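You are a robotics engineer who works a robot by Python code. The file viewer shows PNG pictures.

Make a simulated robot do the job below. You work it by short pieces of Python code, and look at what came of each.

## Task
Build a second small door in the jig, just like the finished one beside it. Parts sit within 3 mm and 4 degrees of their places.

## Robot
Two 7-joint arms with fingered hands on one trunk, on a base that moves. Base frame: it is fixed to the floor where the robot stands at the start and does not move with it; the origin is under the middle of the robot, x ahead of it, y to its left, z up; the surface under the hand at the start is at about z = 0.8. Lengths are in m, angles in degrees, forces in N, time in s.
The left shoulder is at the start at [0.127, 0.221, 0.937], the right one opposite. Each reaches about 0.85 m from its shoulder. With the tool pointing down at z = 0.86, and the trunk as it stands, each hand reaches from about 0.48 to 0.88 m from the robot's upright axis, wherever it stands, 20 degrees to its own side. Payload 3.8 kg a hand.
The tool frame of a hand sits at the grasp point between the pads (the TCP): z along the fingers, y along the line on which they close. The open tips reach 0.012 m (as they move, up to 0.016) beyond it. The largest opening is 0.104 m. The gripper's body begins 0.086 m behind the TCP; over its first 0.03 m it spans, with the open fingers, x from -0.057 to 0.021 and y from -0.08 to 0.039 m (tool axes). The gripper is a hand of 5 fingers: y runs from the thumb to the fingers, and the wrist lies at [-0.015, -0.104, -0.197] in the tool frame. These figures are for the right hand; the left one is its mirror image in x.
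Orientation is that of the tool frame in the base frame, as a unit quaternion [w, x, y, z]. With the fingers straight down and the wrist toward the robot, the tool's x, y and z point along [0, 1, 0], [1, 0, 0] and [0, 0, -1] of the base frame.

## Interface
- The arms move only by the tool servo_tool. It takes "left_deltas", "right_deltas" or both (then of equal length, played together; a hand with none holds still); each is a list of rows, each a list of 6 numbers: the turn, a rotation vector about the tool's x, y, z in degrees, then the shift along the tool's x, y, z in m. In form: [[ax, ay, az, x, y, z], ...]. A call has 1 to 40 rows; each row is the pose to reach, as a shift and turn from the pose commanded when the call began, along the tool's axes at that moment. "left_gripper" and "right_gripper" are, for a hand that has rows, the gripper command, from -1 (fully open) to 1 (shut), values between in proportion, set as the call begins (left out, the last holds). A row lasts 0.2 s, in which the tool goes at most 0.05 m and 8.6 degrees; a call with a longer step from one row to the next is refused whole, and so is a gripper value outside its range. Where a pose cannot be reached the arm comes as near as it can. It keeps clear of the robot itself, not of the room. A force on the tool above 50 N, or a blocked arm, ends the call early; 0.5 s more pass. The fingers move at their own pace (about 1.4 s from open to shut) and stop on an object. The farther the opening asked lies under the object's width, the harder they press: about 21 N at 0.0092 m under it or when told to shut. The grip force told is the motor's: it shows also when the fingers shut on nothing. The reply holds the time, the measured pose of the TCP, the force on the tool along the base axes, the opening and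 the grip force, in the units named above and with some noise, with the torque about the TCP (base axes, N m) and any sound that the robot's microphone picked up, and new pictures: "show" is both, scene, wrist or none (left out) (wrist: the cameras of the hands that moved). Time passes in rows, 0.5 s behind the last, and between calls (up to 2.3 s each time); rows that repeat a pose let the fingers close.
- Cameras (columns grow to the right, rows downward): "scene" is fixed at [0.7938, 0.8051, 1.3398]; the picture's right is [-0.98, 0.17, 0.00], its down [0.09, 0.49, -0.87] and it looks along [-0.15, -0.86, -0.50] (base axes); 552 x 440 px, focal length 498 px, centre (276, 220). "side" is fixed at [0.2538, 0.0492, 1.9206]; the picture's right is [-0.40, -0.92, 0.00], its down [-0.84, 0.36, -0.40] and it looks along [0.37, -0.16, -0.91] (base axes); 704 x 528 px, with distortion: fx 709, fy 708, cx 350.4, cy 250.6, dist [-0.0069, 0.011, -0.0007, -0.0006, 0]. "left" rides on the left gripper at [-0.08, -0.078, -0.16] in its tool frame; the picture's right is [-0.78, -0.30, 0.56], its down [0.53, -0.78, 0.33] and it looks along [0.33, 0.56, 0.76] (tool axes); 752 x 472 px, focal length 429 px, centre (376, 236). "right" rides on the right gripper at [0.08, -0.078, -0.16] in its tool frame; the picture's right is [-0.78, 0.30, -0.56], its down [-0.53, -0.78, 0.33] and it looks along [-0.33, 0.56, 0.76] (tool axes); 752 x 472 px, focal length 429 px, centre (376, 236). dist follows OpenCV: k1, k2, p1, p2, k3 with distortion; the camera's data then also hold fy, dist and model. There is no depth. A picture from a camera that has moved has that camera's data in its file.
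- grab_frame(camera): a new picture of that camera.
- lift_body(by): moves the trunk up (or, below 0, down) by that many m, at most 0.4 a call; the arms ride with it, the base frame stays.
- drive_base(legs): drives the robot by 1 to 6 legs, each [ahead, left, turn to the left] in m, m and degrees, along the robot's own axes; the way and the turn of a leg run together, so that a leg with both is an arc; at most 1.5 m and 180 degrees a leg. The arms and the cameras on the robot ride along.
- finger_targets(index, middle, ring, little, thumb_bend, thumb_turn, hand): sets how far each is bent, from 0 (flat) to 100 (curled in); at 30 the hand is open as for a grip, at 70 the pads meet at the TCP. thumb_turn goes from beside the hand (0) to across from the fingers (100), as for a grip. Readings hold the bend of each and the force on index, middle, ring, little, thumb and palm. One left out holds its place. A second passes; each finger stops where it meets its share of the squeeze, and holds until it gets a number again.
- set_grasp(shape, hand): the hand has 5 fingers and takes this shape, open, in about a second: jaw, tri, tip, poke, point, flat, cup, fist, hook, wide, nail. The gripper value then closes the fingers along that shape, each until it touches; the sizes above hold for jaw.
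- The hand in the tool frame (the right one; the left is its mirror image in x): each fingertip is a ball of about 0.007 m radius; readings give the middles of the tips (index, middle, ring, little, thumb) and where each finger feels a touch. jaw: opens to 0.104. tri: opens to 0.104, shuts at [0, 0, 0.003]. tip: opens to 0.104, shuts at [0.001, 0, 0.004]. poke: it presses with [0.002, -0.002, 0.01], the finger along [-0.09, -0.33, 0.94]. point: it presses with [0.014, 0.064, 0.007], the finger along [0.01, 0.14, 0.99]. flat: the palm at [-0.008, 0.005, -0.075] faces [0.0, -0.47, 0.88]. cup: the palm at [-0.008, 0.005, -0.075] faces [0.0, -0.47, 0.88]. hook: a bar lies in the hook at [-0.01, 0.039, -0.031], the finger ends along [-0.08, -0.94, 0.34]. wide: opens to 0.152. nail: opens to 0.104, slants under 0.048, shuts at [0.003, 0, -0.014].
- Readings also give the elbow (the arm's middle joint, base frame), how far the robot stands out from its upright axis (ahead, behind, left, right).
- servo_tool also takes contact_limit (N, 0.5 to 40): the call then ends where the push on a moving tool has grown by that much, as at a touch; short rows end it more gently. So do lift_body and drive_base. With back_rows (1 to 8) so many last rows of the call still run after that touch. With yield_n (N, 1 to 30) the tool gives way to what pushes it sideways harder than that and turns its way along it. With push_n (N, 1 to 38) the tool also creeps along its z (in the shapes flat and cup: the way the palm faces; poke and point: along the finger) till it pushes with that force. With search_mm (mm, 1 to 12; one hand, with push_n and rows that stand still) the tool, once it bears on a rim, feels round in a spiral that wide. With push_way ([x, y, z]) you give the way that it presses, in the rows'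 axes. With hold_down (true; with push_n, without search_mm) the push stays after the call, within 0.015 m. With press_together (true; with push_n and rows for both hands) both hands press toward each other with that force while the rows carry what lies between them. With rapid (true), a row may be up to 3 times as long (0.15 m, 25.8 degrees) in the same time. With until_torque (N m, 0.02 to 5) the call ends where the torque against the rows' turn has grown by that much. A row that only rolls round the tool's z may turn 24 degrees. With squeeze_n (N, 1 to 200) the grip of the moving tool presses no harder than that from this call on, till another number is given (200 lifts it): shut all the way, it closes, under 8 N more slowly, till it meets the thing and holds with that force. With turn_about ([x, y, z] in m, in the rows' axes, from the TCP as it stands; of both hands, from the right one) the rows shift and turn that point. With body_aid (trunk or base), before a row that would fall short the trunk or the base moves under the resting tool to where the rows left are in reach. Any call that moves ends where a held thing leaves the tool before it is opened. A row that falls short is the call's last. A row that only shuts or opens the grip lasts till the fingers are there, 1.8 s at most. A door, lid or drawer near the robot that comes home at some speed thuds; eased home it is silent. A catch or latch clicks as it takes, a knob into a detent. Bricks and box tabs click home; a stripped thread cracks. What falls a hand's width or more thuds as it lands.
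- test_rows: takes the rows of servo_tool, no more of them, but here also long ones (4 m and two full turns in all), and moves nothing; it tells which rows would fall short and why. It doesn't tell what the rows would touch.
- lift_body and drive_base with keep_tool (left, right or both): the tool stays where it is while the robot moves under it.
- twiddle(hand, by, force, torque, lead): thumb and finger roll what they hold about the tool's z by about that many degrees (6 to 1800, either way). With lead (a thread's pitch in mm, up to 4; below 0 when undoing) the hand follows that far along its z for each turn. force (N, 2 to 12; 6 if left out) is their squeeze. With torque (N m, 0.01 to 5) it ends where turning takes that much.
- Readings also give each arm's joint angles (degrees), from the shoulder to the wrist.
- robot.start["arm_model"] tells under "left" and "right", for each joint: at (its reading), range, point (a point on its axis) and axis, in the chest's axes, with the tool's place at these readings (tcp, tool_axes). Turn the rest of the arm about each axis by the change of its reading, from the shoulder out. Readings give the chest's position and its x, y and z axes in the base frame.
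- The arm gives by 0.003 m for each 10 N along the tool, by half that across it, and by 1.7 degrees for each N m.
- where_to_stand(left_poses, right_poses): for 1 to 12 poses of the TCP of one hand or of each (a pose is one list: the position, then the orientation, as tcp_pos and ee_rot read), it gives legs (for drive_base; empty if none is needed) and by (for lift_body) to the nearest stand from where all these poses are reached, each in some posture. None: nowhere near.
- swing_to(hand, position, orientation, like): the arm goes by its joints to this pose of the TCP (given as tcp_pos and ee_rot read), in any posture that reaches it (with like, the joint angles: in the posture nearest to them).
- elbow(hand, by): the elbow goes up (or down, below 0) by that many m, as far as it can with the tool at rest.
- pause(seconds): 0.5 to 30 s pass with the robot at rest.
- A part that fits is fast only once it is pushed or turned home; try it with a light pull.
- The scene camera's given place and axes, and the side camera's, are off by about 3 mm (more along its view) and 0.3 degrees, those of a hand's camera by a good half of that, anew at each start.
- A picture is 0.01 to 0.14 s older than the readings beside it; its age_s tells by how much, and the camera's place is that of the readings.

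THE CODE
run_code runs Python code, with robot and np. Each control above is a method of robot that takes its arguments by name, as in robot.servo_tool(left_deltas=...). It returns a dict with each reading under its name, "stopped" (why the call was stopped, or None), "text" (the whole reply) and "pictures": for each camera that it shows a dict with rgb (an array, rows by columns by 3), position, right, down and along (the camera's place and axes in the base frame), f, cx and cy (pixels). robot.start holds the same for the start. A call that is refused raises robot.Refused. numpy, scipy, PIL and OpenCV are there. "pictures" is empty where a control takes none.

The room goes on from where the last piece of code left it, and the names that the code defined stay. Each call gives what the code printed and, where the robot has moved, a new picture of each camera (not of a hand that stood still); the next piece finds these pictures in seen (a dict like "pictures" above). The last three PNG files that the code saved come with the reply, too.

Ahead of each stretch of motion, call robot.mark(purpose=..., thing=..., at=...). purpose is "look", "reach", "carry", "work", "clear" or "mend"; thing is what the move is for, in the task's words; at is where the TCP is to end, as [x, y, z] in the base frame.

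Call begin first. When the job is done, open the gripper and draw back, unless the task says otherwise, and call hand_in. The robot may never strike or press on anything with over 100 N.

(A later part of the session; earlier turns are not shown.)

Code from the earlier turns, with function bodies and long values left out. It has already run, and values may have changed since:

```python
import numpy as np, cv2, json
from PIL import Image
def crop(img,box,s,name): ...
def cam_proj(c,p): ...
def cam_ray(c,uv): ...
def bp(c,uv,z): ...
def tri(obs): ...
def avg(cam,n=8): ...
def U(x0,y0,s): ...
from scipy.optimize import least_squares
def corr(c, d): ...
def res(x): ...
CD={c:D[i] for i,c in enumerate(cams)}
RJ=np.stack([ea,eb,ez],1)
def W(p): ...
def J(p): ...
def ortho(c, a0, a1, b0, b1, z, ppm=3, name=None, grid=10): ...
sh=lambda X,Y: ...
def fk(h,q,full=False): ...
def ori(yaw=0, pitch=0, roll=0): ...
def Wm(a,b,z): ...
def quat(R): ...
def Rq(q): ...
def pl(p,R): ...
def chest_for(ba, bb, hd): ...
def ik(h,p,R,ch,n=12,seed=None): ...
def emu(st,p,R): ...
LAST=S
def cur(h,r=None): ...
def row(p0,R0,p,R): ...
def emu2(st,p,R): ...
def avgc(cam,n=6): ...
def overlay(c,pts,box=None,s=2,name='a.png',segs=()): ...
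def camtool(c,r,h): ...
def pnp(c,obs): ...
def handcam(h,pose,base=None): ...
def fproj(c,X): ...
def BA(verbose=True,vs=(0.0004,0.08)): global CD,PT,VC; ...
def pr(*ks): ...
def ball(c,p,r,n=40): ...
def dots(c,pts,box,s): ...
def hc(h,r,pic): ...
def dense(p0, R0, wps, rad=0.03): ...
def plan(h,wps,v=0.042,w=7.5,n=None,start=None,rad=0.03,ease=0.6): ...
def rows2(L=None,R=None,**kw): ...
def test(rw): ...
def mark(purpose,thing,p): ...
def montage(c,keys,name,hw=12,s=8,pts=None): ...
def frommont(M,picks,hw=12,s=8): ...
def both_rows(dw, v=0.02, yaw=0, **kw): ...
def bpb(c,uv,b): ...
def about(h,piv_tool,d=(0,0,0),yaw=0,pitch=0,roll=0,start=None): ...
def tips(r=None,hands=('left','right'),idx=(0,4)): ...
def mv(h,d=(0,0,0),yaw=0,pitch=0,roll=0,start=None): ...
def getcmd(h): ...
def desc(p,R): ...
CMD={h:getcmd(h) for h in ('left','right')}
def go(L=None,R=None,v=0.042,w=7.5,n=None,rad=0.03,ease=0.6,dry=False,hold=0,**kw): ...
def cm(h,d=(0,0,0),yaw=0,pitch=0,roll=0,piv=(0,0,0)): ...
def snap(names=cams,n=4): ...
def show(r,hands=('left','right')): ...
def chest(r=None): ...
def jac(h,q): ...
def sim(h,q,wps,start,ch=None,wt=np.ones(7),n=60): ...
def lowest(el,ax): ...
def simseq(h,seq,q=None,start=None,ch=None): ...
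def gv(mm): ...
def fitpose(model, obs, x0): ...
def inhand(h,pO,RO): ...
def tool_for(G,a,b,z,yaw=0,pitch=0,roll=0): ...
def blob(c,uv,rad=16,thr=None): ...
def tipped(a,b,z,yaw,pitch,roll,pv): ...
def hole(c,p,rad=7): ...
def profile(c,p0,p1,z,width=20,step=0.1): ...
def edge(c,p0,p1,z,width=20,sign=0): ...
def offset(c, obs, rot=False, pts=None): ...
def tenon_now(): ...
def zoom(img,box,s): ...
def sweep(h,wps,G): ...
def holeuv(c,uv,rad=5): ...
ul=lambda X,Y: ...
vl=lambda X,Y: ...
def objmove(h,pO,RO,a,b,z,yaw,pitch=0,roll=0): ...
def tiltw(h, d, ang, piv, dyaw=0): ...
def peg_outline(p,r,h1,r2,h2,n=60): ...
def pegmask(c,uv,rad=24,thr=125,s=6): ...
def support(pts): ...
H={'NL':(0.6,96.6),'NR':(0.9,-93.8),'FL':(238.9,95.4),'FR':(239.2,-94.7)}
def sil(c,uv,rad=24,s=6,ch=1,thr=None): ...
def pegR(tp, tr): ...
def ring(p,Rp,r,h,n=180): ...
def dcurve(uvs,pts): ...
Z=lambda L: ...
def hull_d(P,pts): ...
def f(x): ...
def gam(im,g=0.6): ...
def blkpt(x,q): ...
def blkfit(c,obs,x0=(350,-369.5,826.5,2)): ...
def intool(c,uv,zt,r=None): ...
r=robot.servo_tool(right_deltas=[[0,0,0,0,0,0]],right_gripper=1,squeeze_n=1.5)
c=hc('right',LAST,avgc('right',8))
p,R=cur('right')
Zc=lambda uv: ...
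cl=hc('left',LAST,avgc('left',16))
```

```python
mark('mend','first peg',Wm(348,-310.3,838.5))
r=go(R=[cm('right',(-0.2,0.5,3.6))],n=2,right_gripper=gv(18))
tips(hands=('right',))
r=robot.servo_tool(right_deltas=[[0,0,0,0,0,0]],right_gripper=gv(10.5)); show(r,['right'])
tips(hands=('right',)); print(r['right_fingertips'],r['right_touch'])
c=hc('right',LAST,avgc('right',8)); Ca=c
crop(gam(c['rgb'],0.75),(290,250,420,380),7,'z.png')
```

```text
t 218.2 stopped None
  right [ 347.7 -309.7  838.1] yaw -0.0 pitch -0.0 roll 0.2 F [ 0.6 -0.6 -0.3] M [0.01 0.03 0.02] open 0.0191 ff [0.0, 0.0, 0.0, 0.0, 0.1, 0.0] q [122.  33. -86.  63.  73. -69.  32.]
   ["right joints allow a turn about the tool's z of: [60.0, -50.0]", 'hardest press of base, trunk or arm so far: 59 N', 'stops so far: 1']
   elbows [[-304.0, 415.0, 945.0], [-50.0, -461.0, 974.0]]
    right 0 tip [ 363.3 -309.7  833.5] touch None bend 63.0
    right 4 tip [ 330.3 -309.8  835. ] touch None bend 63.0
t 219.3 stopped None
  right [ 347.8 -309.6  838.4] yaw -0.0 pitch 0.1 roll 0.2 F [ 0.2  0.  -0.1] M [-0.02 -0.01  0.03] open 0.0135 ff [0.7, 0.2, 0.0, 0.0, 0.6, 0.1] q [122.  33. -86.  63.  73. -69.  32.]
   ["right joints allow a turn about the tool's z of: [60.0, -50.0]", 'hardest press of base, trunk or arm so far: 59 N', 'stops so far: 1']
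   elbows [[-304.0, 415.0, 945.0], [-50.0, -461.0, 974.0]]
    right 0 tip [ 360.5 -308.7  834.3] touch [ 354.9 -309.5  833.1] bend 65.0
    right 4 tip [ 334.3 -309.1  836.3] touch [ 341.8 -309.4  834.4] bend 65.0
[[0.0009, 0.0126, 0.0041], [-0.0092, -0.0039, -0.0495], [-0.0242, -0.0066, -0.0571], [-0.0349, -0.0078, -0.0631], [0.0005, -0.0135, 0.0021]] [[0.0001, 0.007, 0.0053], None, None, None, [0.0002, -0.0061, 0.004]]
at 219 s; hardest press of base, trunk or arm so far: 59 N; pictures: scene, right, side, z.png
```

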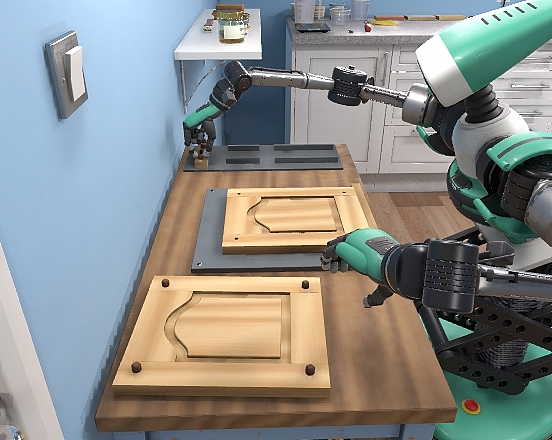

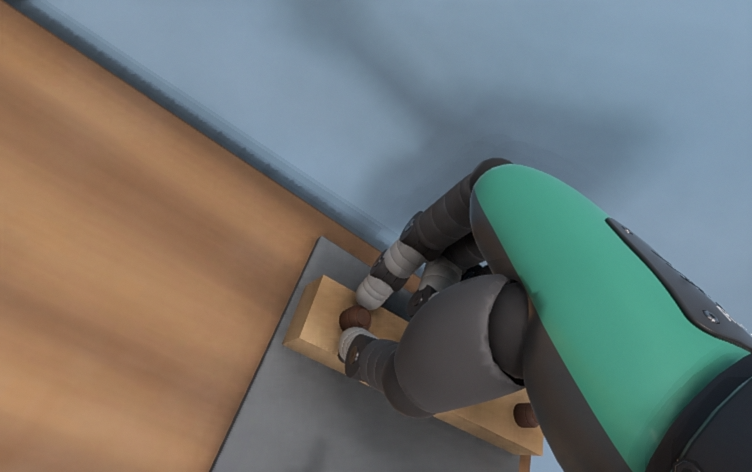

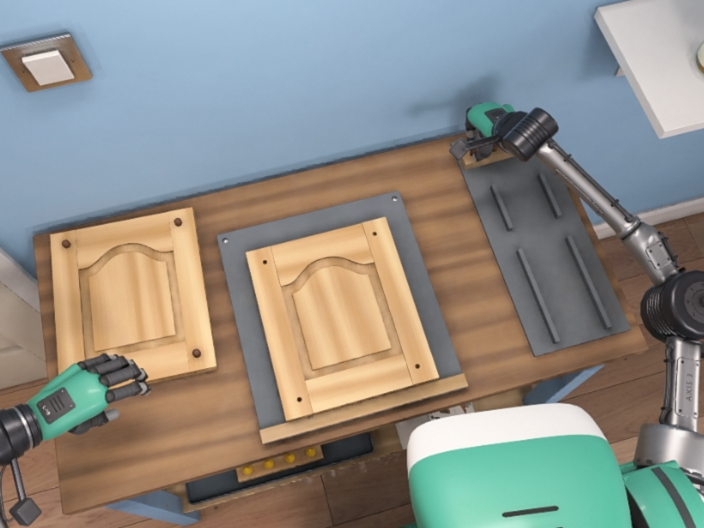

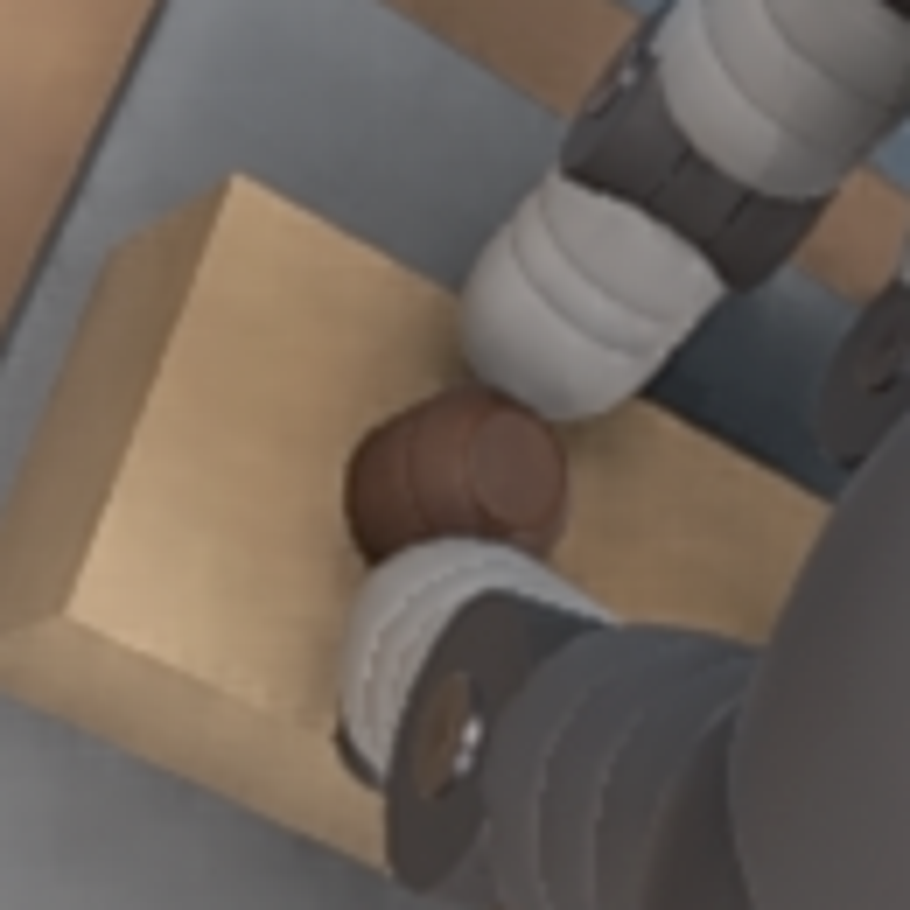

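```python
r=robot.servo_tool(right_deltas=[[0,0,0,0,0,0.0005],[0,0,0,0,0,0.001],[0,0,0,0,0,0.001]],push_n=5); show(r,['right'])
tips(hands=('right',)); print(r['right_fingertips'],r['right_touch'])
CMD['right']=getcmd('right'); print(desc(*CMD['right']))
c=hc('right',LAST,avgc('right',8)); Cb=c
crop(gam(c['rgb'],0.75),(290,250,420,380),7,'z.png')
```

```text
t 220.2 stopped None
  right [ 347.7 -309.9  837.6] yaw 0.1 pitch 0.4 roll 0.3 F [0.1 0.4 6.3] M [ 0.02 -0.05  0.  ] open 0.0125 ff [5.4, 0.0, 0.0, 0.1, 1.3, 0.1] q [122.  34. -86.  63.  73. -68.  32.]
   ["right joints allow a turn about the tool's z of: [70.0, -50.0]", 'hardest press of base, trunk or arm so far: 59 N', 'stops so far: 1']
   elbows [[-304.0, 415.0, 945.0], [-51.0, -460.0, 972.0]]
    right 0 tip [ 360.1 -308.5  833. ] touch [ 361.1 -307.   826.4] bend 65.0
    right 4 tip [ 334.2 -309.4  835.4] touch [ 341.2 -309.9  832.4] bend 65.0
[[0.0013, 0.0124, 0.0047], [-0.008, -0.0038, -0.0506], [-0.0251, -0.0059, -0.0571], [-0.0364, -0.008, -0.0639], [0.0005, -0.0135, 0.0021]] [[0.0028, 0.0134, 0.0113], None, None, None, [0.0, -0.0065, 0.0052]]
[ 347.8 -310.   834.4] yaw -0.01 pitch -0.02 roll 0.00
at 220 s; hardest press of base, trunk or arm so far: 59 N; pictures: scene, side, z.png
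```

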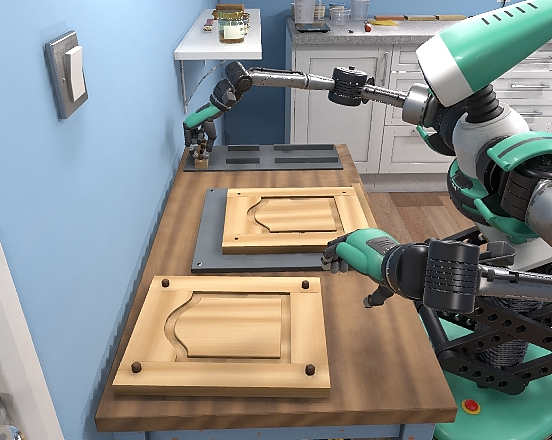

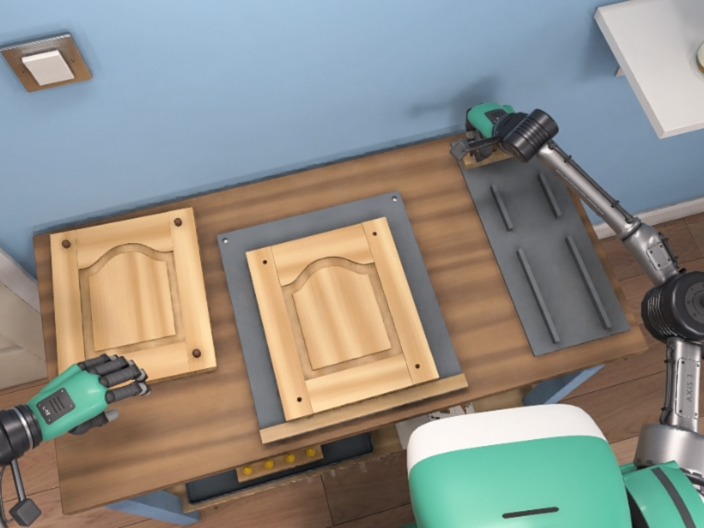

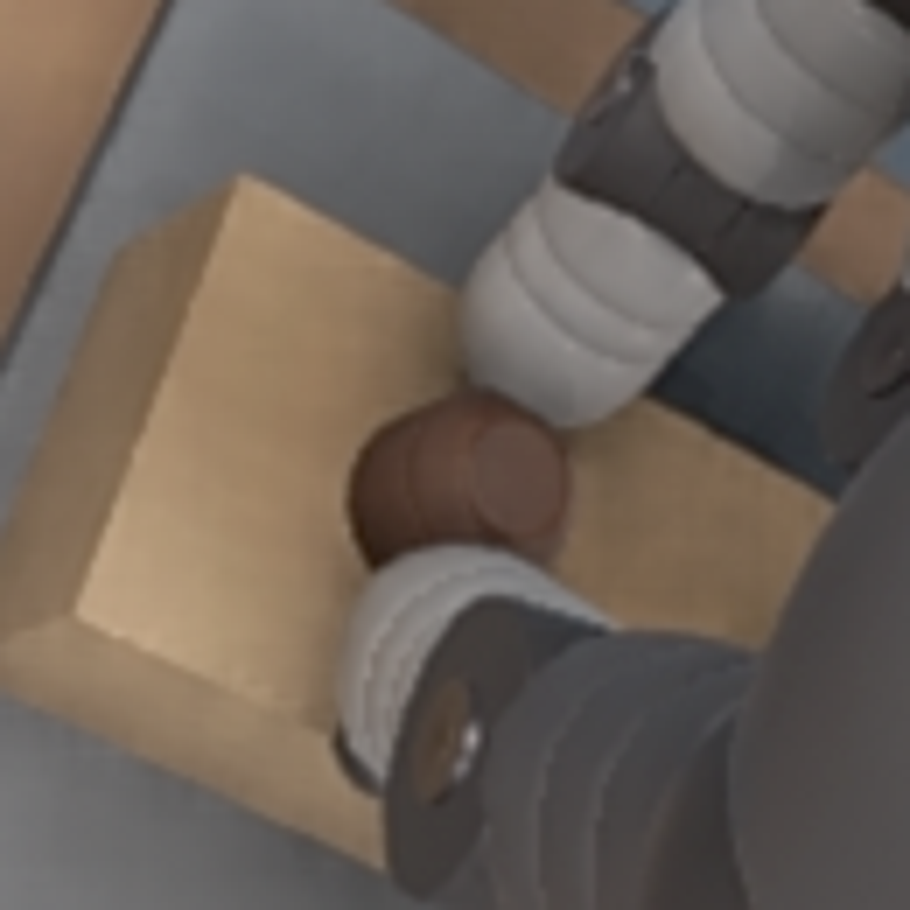

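```python
w=cm('right',(0,0,0),pitch=4,piv=(0,0.0124,0.008))
r=go(R=[w],n=3,push_n=5)
tips(hands=('right',)); print(r['right_fingertips'],r['right_touch']); print(desc(*CMD['right']))
c=hc('right',LAST,avgc('right',8)); Cc=c
crop(gam(c['rgb'],0.75),(290,250,420,380),7,'z.png')
```

```text
t 221.2 stopped None
  right [ 346.5 -308.9  838.7] yaw 0.1 pitch 4.1 roll 0.2 F [-0.6 -0.4  6.8] M [0.01 0.11 0.01] open 0.0124 ff [1.3, 0.0, 0.0, 0.1, 8.7, 0.0] q [122.  37. -86.  69.  70. -65.  36.]
   ["right joints allow a turn about the tool's z of: [70.0, -60.0]", 'hardest press of base, trunk or arm so far: 59 N', 'stops so far: 1']
   elbows [[-304.0, 415.0, 945.0], [-57.0, -475.0, 967.0]]
    right 0 tip [ 360.6 -307.9  835.9] touch [ 353.4 -308.5  833.9] bend 65.0
    right 4 tip [ 335.1 -309.8  834.7] touch [ 333.4 -307.3  826.7] bend 66.0
[[0.001, 0.0138, 0.0038], [-0.008, -0.0038, -0.0506], [-0.0251, -0.0059, -0.0571], [-0.0364, -0.008, -0.0639], [-0.0009, -0.0117, 0.0032]] [[0.0004, 0.0065, 0.0053], None, None, None, [0.0016, -0.014, 0.011]]
[ 346.9 -309.8  834.3] yaw -0.01 pitch 3.98 roll 0.01
at 221 s; hardest press of base, trunk or arm so far: 59 N; pictures: scene, right, side, z.png
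```

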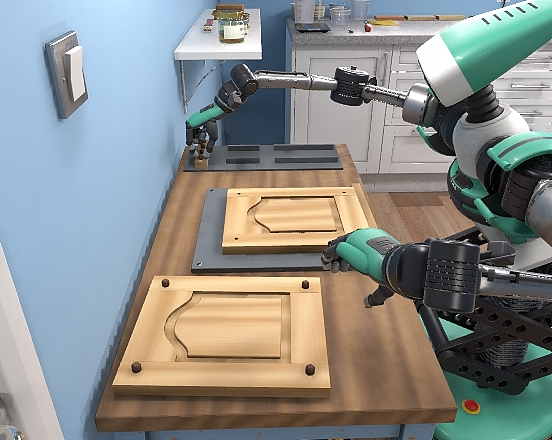

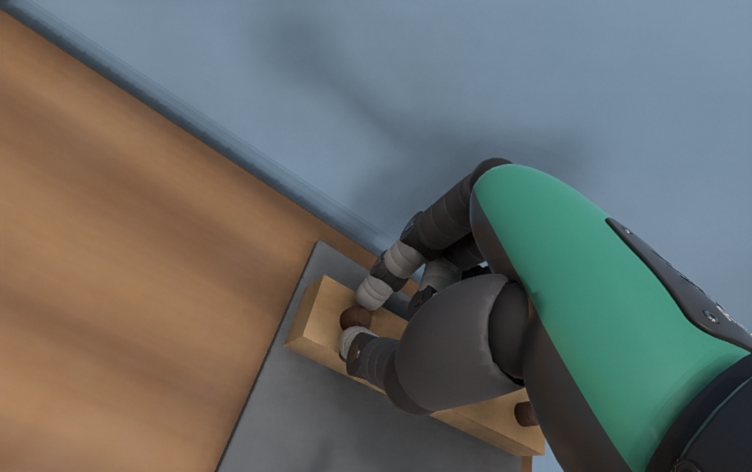

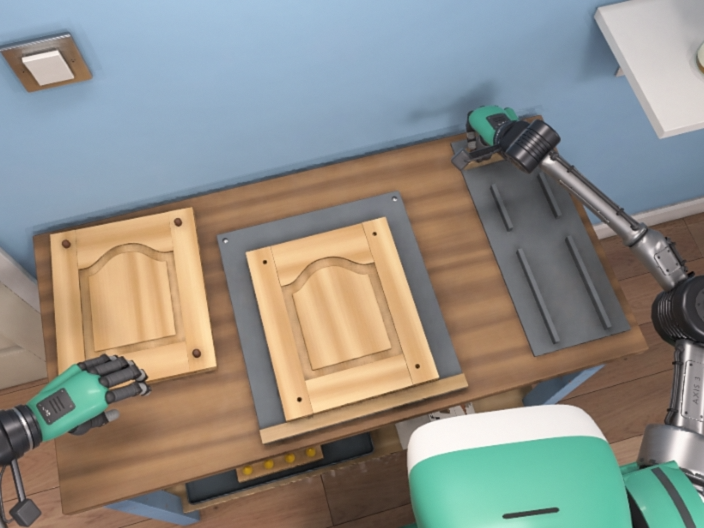

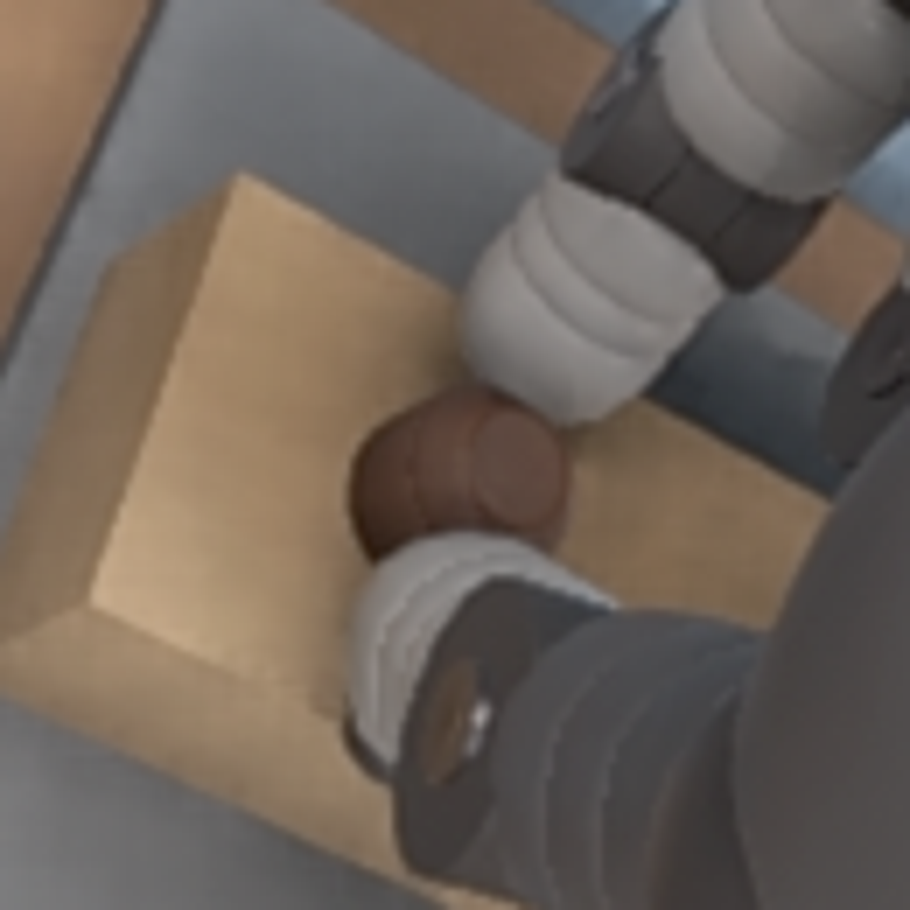

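```python
w=cm('right',(0,0,0),pitch=-3.2,piv=(0,-0.012,0.008))
r=go(R=[w],n=2,push_n=4)
tips(hands=('right',)); print(r['right_fingertips'],r['right_touch']); print(desc(*CMD['right']))
mark('carry','first peg',Wm(239.2,-94.7,842))
dz=848.0-J(CMD['right'][0])[2]*1000
r=go(R=[cm('right',(0,0,dz))],n=3,right_gripper=1,squeeze_n=1.5)
tips(hands=('right',)); print(r['right_fingertips'],r['right_touch'])
c=hc('right',LAST,avgc('right',12)); Cd=c
q=c['rgb'][292:356,320:384].astype(float)
Image.fromarray(np.clip((q-20)*255/110,0,255).astype(np.uint8)).resize((960,960),Image.BICUBIC).save('z.png')
cl=hc('left',LAST,avgc('left',16)); crop(gam(cl['rgb'],0.8),(350,55,400,100),18,'z2.png')
```

```text
t 222.0 stopped None
  right [ 346.6 -309.   837.6] yaw -0.0 pitch 0.9 roll 0.1 F [ 0.2 -0.9  4.2] M [0.02 0.04 0.  ] open 0.0124 ff [1.4, 0.0, 0.2, 0.1, 4.0, 0.0] q [122.  34. -85.  64.  72. -68.  32.]
   ["right joints allow a turn about the tool's z of: [70.0, -50.0]", 'hardest press of base, trunk or arm so far: 59 N', 'stops so far: 1']
   elbows [[-304.0, 415.0, 945.0], [-53.0, -463.0, 973.0]]
    right 0 tip [ 360.5 -308.   834. ] touch [ 353.2 -309.6  833.4] bend 66.0
    right 4 tip [ 335.  -309.2  833.9] touch [ 336.1 -306.6  829.3] bend 66.0
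[[0.001, 0.0138, 0.0038], [-0.008, -0.0038, -0.0506], [-0.0251, -0.0059, -0.0571], [-0.0364, -0.008, -0.0639], [-0.0002, -0.0117, 0.0035]] [[-0.0006, 0.0065, 0.0043], None, None, None, [0.0024, -0.0107, 0.0081]]
[ 347.3 -309.8  835.8] yaw -0.00 pitch 0.78 roll 0.01
t 222.9 stopped None
  right [ 347.3 -309.8  848.9] yaw -0.0 pitch 0.7 roll -0.0 F [-0.4 -0.7 -0.6] M [-0.01  0.01  0.02] open 0.0111 ff [0.8, 0.0, 0.0, 0.1, 0.8, 0.0] q [123.  34. -85.  64.  73. -69.  32.]
   ["right joints allow a turn about the tool's z of: [70.0, -50.0]", 'hardest press of base, trunk or arm so far: 59 N', 'stops so far: 1']
   elbows [[-304.0, 415.0, 945.0], [-52.0, -458.0, 976.0]]
    right 0 tip [ 361.1 -308.8  845.3] touch [ 353.7 -309.5  843.6] bend 65.0
    right 4 tip [ 335.6 -310.   845.3] touch [ 342.  -309.   843.9] bend 66.0
[[0.001, 0.0138, 0.0038], [-0.008, -0.0038, -0.0506], [-0.0251, -0.0059, -0.0571], [-0.0364, -0.008, -0.0639], [-0.0002, -0.0117, 0.0035]] [[0.0003, 0.0064, 0.0054], None, None, None, [0.0008, -0.0053, 0.0049]]
at 223 s; hardest press of base, trunk or arm so far: 59 N; pictures: scene, right, side, z.png, z2.png
```

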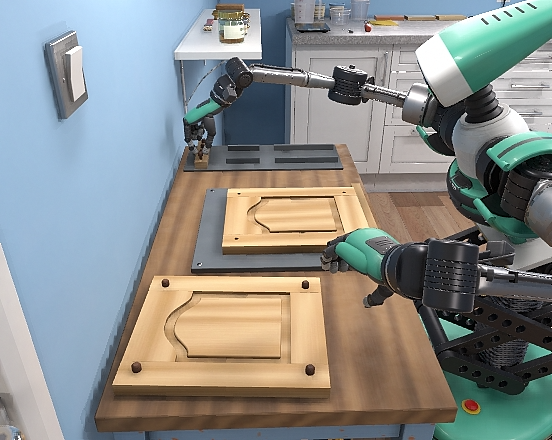

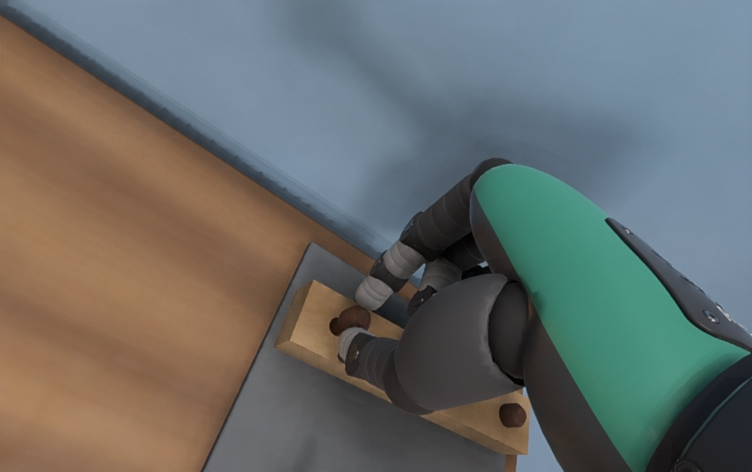

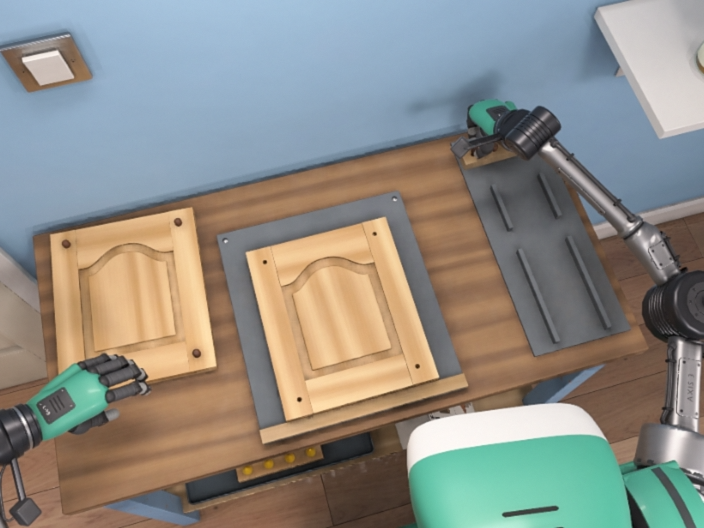

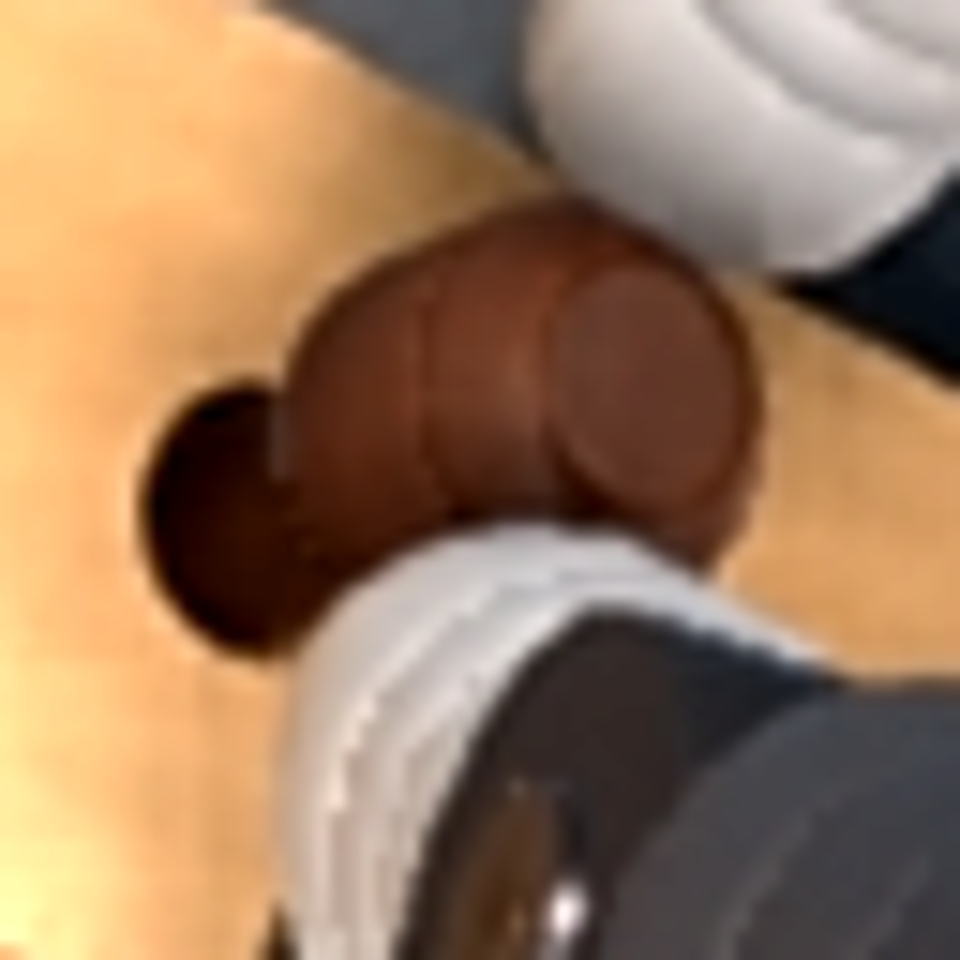

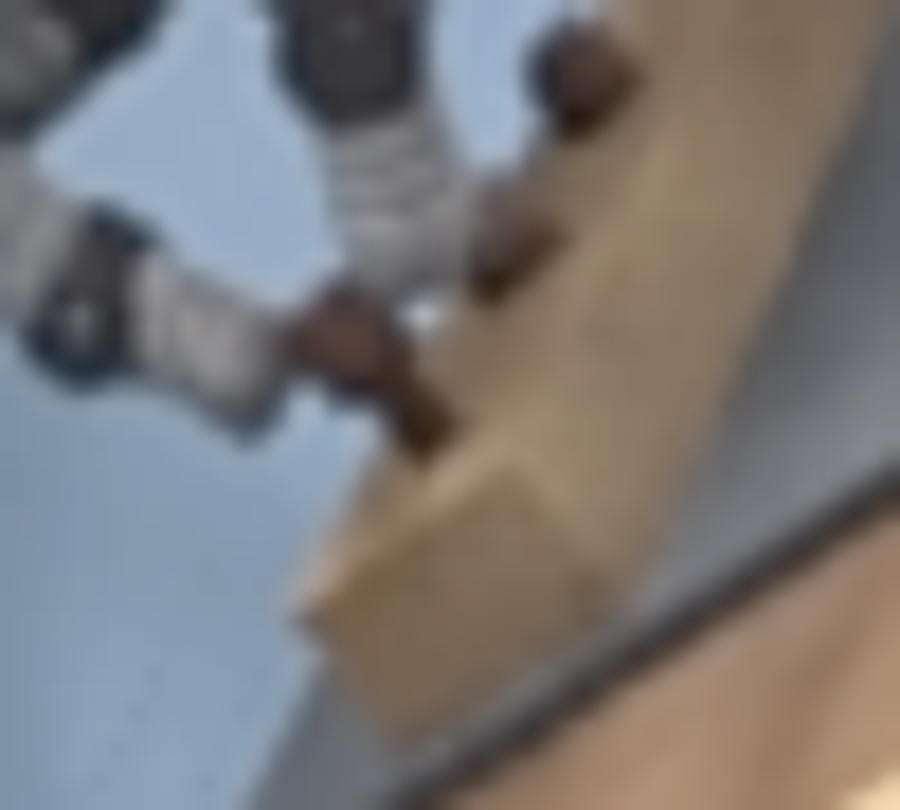

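```python
p0=J(CMD['right'][0])*1000
O=ori(0,0.8,0)
Rw=[(Wm(p0[0],p0[1],872),O,0.008),(Wm(265,-140,878),O,0.03),(Wm(239.0,-94.5,867),O)]
r=go(R=Rw,v=0.036)
tips(hands=('right',)); print(r['right_fingertips'],r['right_touch'])
c=hc('right',LAST,avgc('right',12)); Ce=c
q=c['rgb'][292:372,300:380].astype(float)
Image.fromarray(np.clip((q-15)*255/170,0,255).astype(np.uint8)).resize((960,960),Image.BICUBIC).save('z.png')
cl=hc('left',LAST,avgc('left',16)); u=cam_proj(cl,Wm(239,-94.5,845))[0].astype(int); print(u)
crop(gam(cl['rgb'],0.8),(u[0]-30,u[1]-30,u[0]+30,u[1]+30),15,'z2.png')
cs=snap(('scene',),12)['scene']; u=cam_proj(cs,Wm(239,-94.5,845))[0].astype(int); print(u)
crop(cs['rgb'],(u[0]-20,u[1]-20,u[0]+20,u[1]+20),20,'z3.png')
```

```text
t 225.4 stopped None
  right [237.7 -94.9 867.5] yaw 0.0 pitch 0.9 roll -0.0 F [-0.2 -0.7 -0.1] M [-0.01  0.02  0.  ] open 0.0111 ff [0.8, 0.0, 0.1, 0.1, 0.8, 0.1] q [128.  19. -86.  83.  68. -83.  65.]
   ["right joints allow a turn about the tool's z of: [80.0, -110.0]", 'hardest press of base, trunk or arm so far: 59 N', 'stops so far: 1']
   elbows [[-304.0, 410.0, 942.0], [-31.0, -395.0, 1006.0]]
    right 0 tip [251.5 -93.9 863.9] touch [245.1 -94.7 861.4] bend 65.0
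    right 4 tip [226.  -95.1 863.8] touch [231.4 -94.9 862.3] bend 66.0
[[0.001, 0.0138, 0.0038], [-0.008, -0.0038, -0.0506], [-0.0251, -0.0059, -0.0571], [-0.0364, -0.008, -0.0639], [-0.0002, -0.0117, 0.0035]] [[0.0002, 0.0073, 0.0062], None, None, None, [0.0, -0.0064, 0.0051]]
[382 103]
[238 188]
at 225 s; hardest press of base, trunk or arm so far: 59 N; pictures: scene, right, side, z.png, z2.png, z3.png
```

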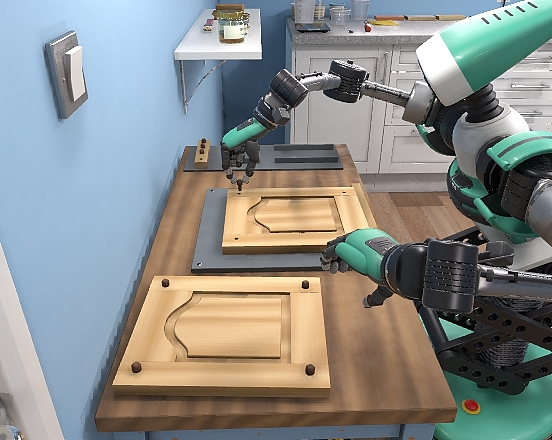

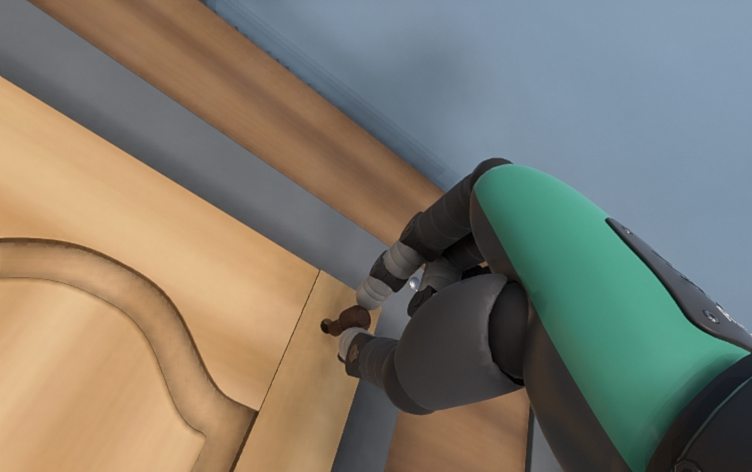

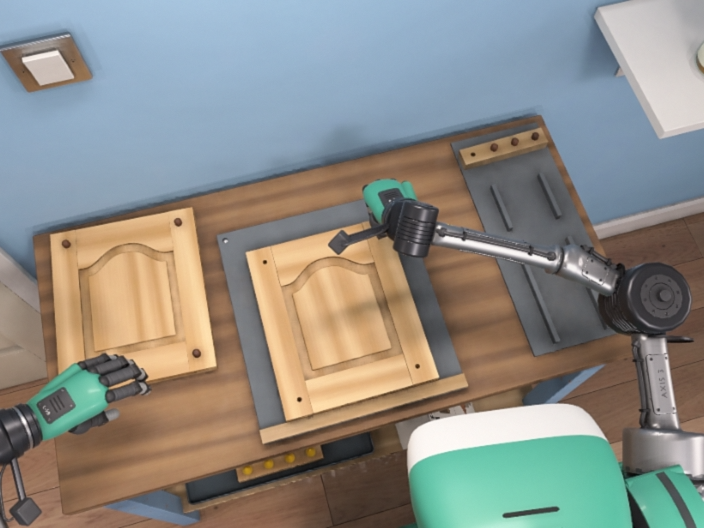

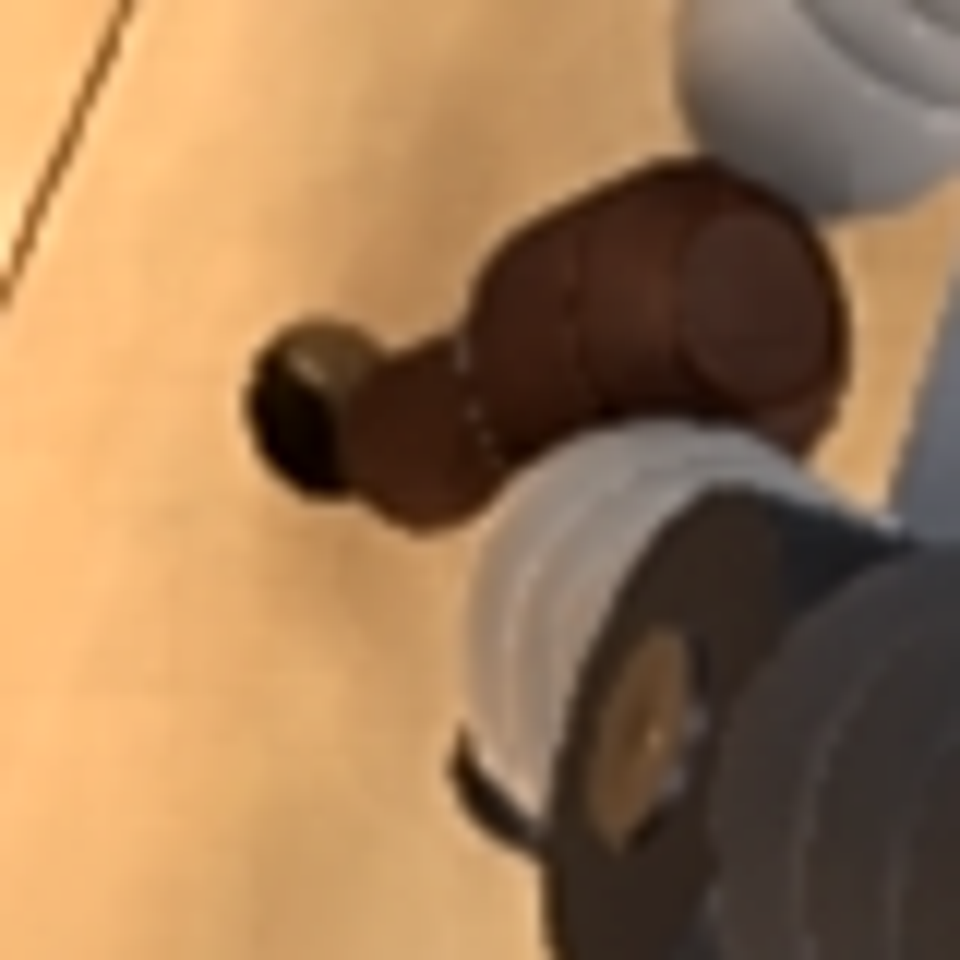

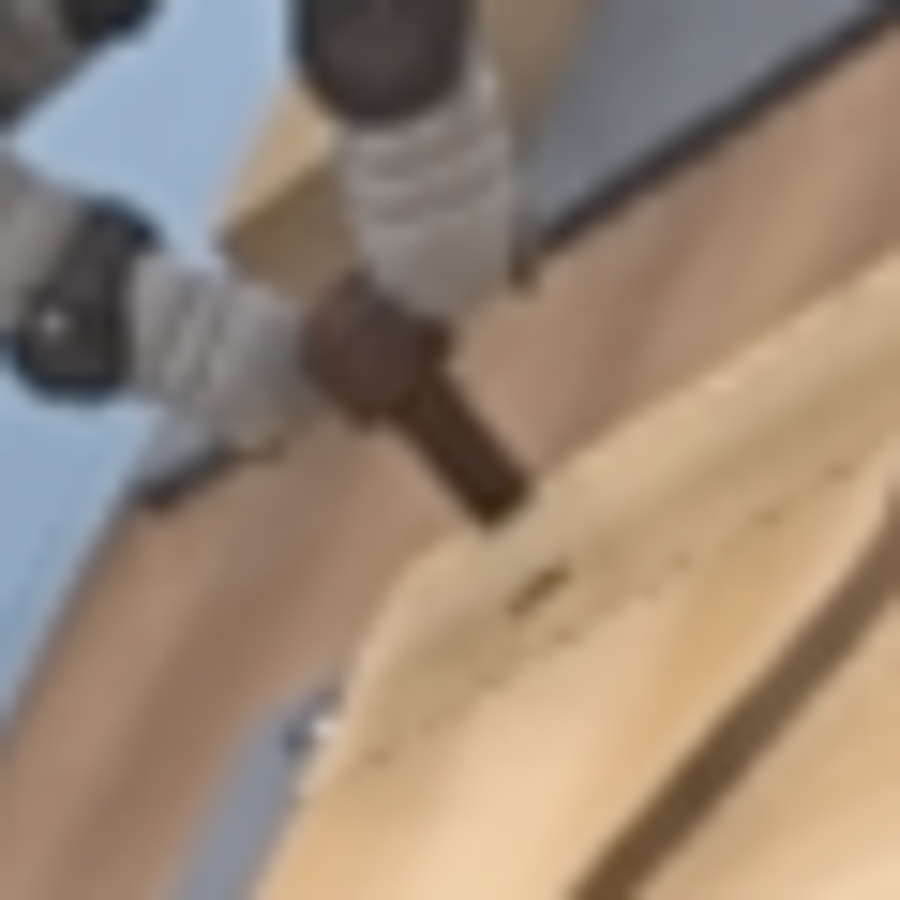

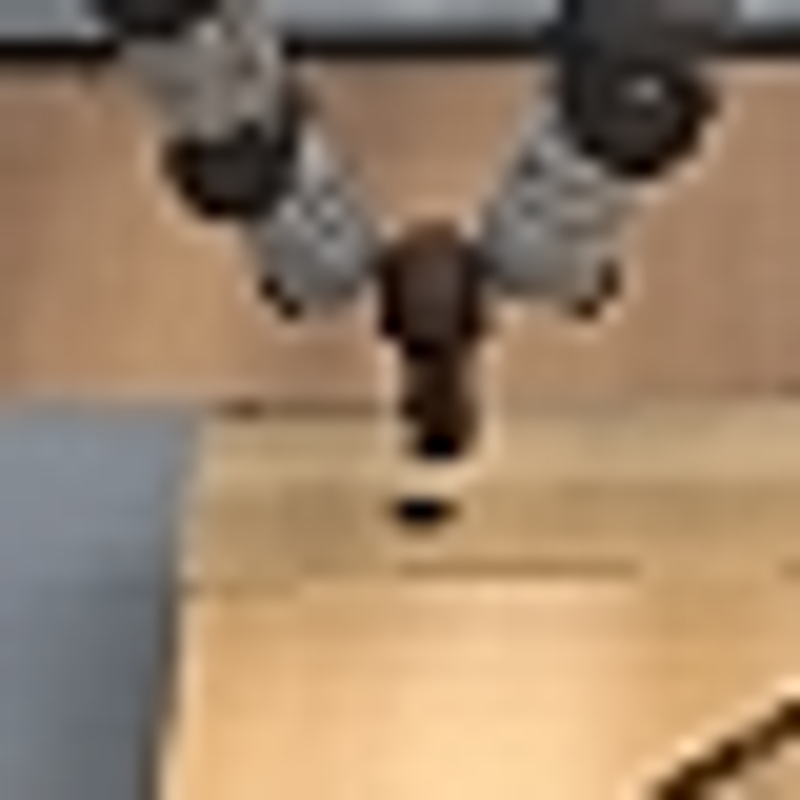

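```python
def reltri(views,ph):
    # views: (cam, hole uv, point uv, weight); returns point - hole in jig mm
    f=lambda x:np.concatenate([w*((cam_proj(c_,ph+RJ@x/1000)[0]-cam_proj(c_,ph)[0])-(np.array(u)-np.array(h))) for c_,h,u,w in views])
    s=least_squares(f,[0,0,8]); return s.x,np.round(s.fun,2)
hR=(327.25,326.1); ph=bp(c,hR,0.8306); print('hole by right cam',np.round(J(ph)*1000,1))
print(reltri([(c,hR,(334.8,328.9),1),(cl,(387.9,112.5),(385.7,106.3),1),(cs,(239.1,193.55),(239.9,190.0),1)],ph))
print('top',reltri([(c,hR,(300+754/12,292+310/12),1),(cl,(387.9,112.5),(352+338/15,73+312/15),1),(cs,(239.1,193.55),(218+435/20,168+240/20),1)],ph))
# circles in the right picture
Z=lambda L:np.array(L)/12+[300,292]
hp=np.array([J(bp(c,u,0.8306))*1000 for u in Z([(245,400),(258,355),(290,328),(325,319),(362,330),(255,445),(285,482),(325,497)])])[:,:2]
sc=least_squares(lambda x:np.linalg.norm(hp-x[:2],axis=1)-x[2],[239,-94,4]); print('hole',np.round(sc.x,2),np.round(sc.fun,2))
for z in (838,839,840):
    hp=np.array([J(bp(c,u,z/1000))*1000 for u in Z([(335,430),(345,385),(372,362),(345,480),(375,515),(420,533),(455,527)])])[:,:2]
    sc=least_squares(lambda x:np.linalg.norm(hp-x[:2],axis=1)-x[2],[239,-94,4]); print(z,'tip',np.round(sc.x,2),np.round(sc.fun,2))
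```

```text
hole by right cam [240.2 -94.4 830.6]
(array([-2.9975, -0.7634,  8.8525]), array([ 0.05, -0.07,  0.07,  0.18,  0.41, -0.13]))
top (array([-1.6951, -1.7326, 32.5774]), array([-0.05, -0.03,  0.18, -0.3 , -0.38,  0.13]))
hole [240.23 -94.35   3.86] [ 0.05  0.01 -0.11 -0.01  0.07  0.02 -0.   -0.04]
838 tip [237.84 -95.7    3.86] [ 0.01  0.11 -0.1   0.02 -0.07 -0.03  0.06]
839 tip [237.42 -95.27   3.84] [ 0.01  0.11 -0.09  0.02 -0.07 -0.03  0.06]
840 tip [237.   -94.85   3.82] [ 0.01  0.1  -0.09  0.02 -0.07 -0.03  0.06]
at 225 s; hardest press of base, trunk or arm so far: 59 N; pictures: none, as the robot has not moved
```

```python
p,R=cur('right')
T=intool(c,(362.8,317.8),0.9); print('top tool',np.round(T,1),'jig',np.round(J(p+R@T/1000)*1000,1))
tipJ=np.array([237.25,-95.1,839.45]); print('tip tool',np.round(R.T@(Wm(*tipJ)-p)*1000,1))
d=J(p+R@T/1000)*1000-tipJ; print(np.round(d,2),'lean a %.1f b %.1f'%(np.degrees(np.arctan2(d[0],d[2])),np.degrees(np.arctan2(d[1],d[2]))))
# silhouette in the left camera and scene camera: direction of the shank
for cam_,a_,b_ in ((cl,(385.7,106.3),(352+412/15,73+392/15)),(cs,(239.9,190.0),(218+432/20,168+300/20))):
    for la in (0,2,4,6):
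        u0=cam_proj(cam_,Wm(*tipJ))[0]; u1=cam_proj(cam_,Wm(*(tipJ+16*np.array([np.tan(np.radians(la)),0,1]))))[0]
        print(la,np.round(np.degrees(np.arctan2(*(u1-u0)[::-1])),1),end='; ')
    print('seen',np.round(np.degrees(np.arctan2(*(np.array(b_)-a_)[::-1])),1))
print(desc(*CMD['right']))
```

```text
top tool [ 0.4 -0.9  0.9] jig [236.8 -94.5 866.6]
tip tool [-0.2 -0.9 28. ]
[-0.43  0.64 27.14] lean a -0.9 b 1.3
0 -128.9; 2 -130.7; 4 -132.4; 6 -134.2; seen -131.0
0 -92.2; 2 -94.4; 4 -96.6; 6 -98.8; seen -92.5
[239.  -94.5 867. ] yaw 0.00 pitch 0.80 roll 0.00
at 225 s; hardest press of base, trunk or arm so far: 59 N; pictures: none, as the robot has not moved
```

```python
r=go(R=[(Wm(240.6,-94.2,860.6),O)],n=2)
def look(hp,ztip):
    c=hc('right',LAST,avgc('right',12))
    q=c['rgb'][296:356,315:385].astype(float)
    Image.fromarray(np.clip((q-10)*255/170,0,255).astype(np.uint8)).resize((70*14,60*14),Image.BICUBIC).save('z.png')
    cl=hc('left',LAST,avgc('left',16)); u=cam_proj(cl,Wm(hp[0],hp[1],840))[0].astype(int); print('left origin',u-24)
    crop(gam(cl['rgb'],0.8),(max(u[0]-24,0),max(u[1]-24,0),u[0]+24,u[1]+24),18,'z2.png')
    cs=snap(('scene',),12)['scene']; u=cam_proj(cs,Wm(hp[0],hp[1],840))[0].astype(int); print('scene origin',u-15)
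    crop(cs['rgb'],(u[0]-15,u[1]-15,u[0]+15,u[1]+15),24,'z3.png')
    return c,cl,cs
c,cl,cs=look(H['FR'],832)
p,R=cur('right'); Zr=lambda uv:np.round((np.array(uv)-[315,296])*14)
print('pred hole',Zr(cam_proj(c,Wm(240.23,-94.35,830.6))[0]),'pred tip',Zr(cam_proj(c,p+R@np.array([-0.2,-0.9,28])/1000)[0]))
```

```text
t 226.3 stopped None
  right [240.4 -92.6 862.2] yaw 0.1 pitch 0.7 roll -0.0 F [-0.3  0.4  0.6] M [ 0.03 -0.02  0.  ] open 0.0111 ff [0.9, 0.0, 0.0, 0.1, 0.8, 0.0] q [127.  19. -87.  83.  67. -82.  65.]
   ["right joints allow a turn about the tool's z of: [80.0, -100.0]", 'hardest press of base, trunk or arm so far: 59 N', 'stops so far: 1']
   elbows [[-304.0, 410.0, 942.0], [-28.0, -391.0, 1002.0]]
left origin [360  82]
scene origin [223 175]
pred hole [267. 486.] pred tip [277. 458.]
at 226 s; hardest press of base, trunk or arm so far: 59 N; pictures: scene, right, side, z.png, z2.png, z3.png
```

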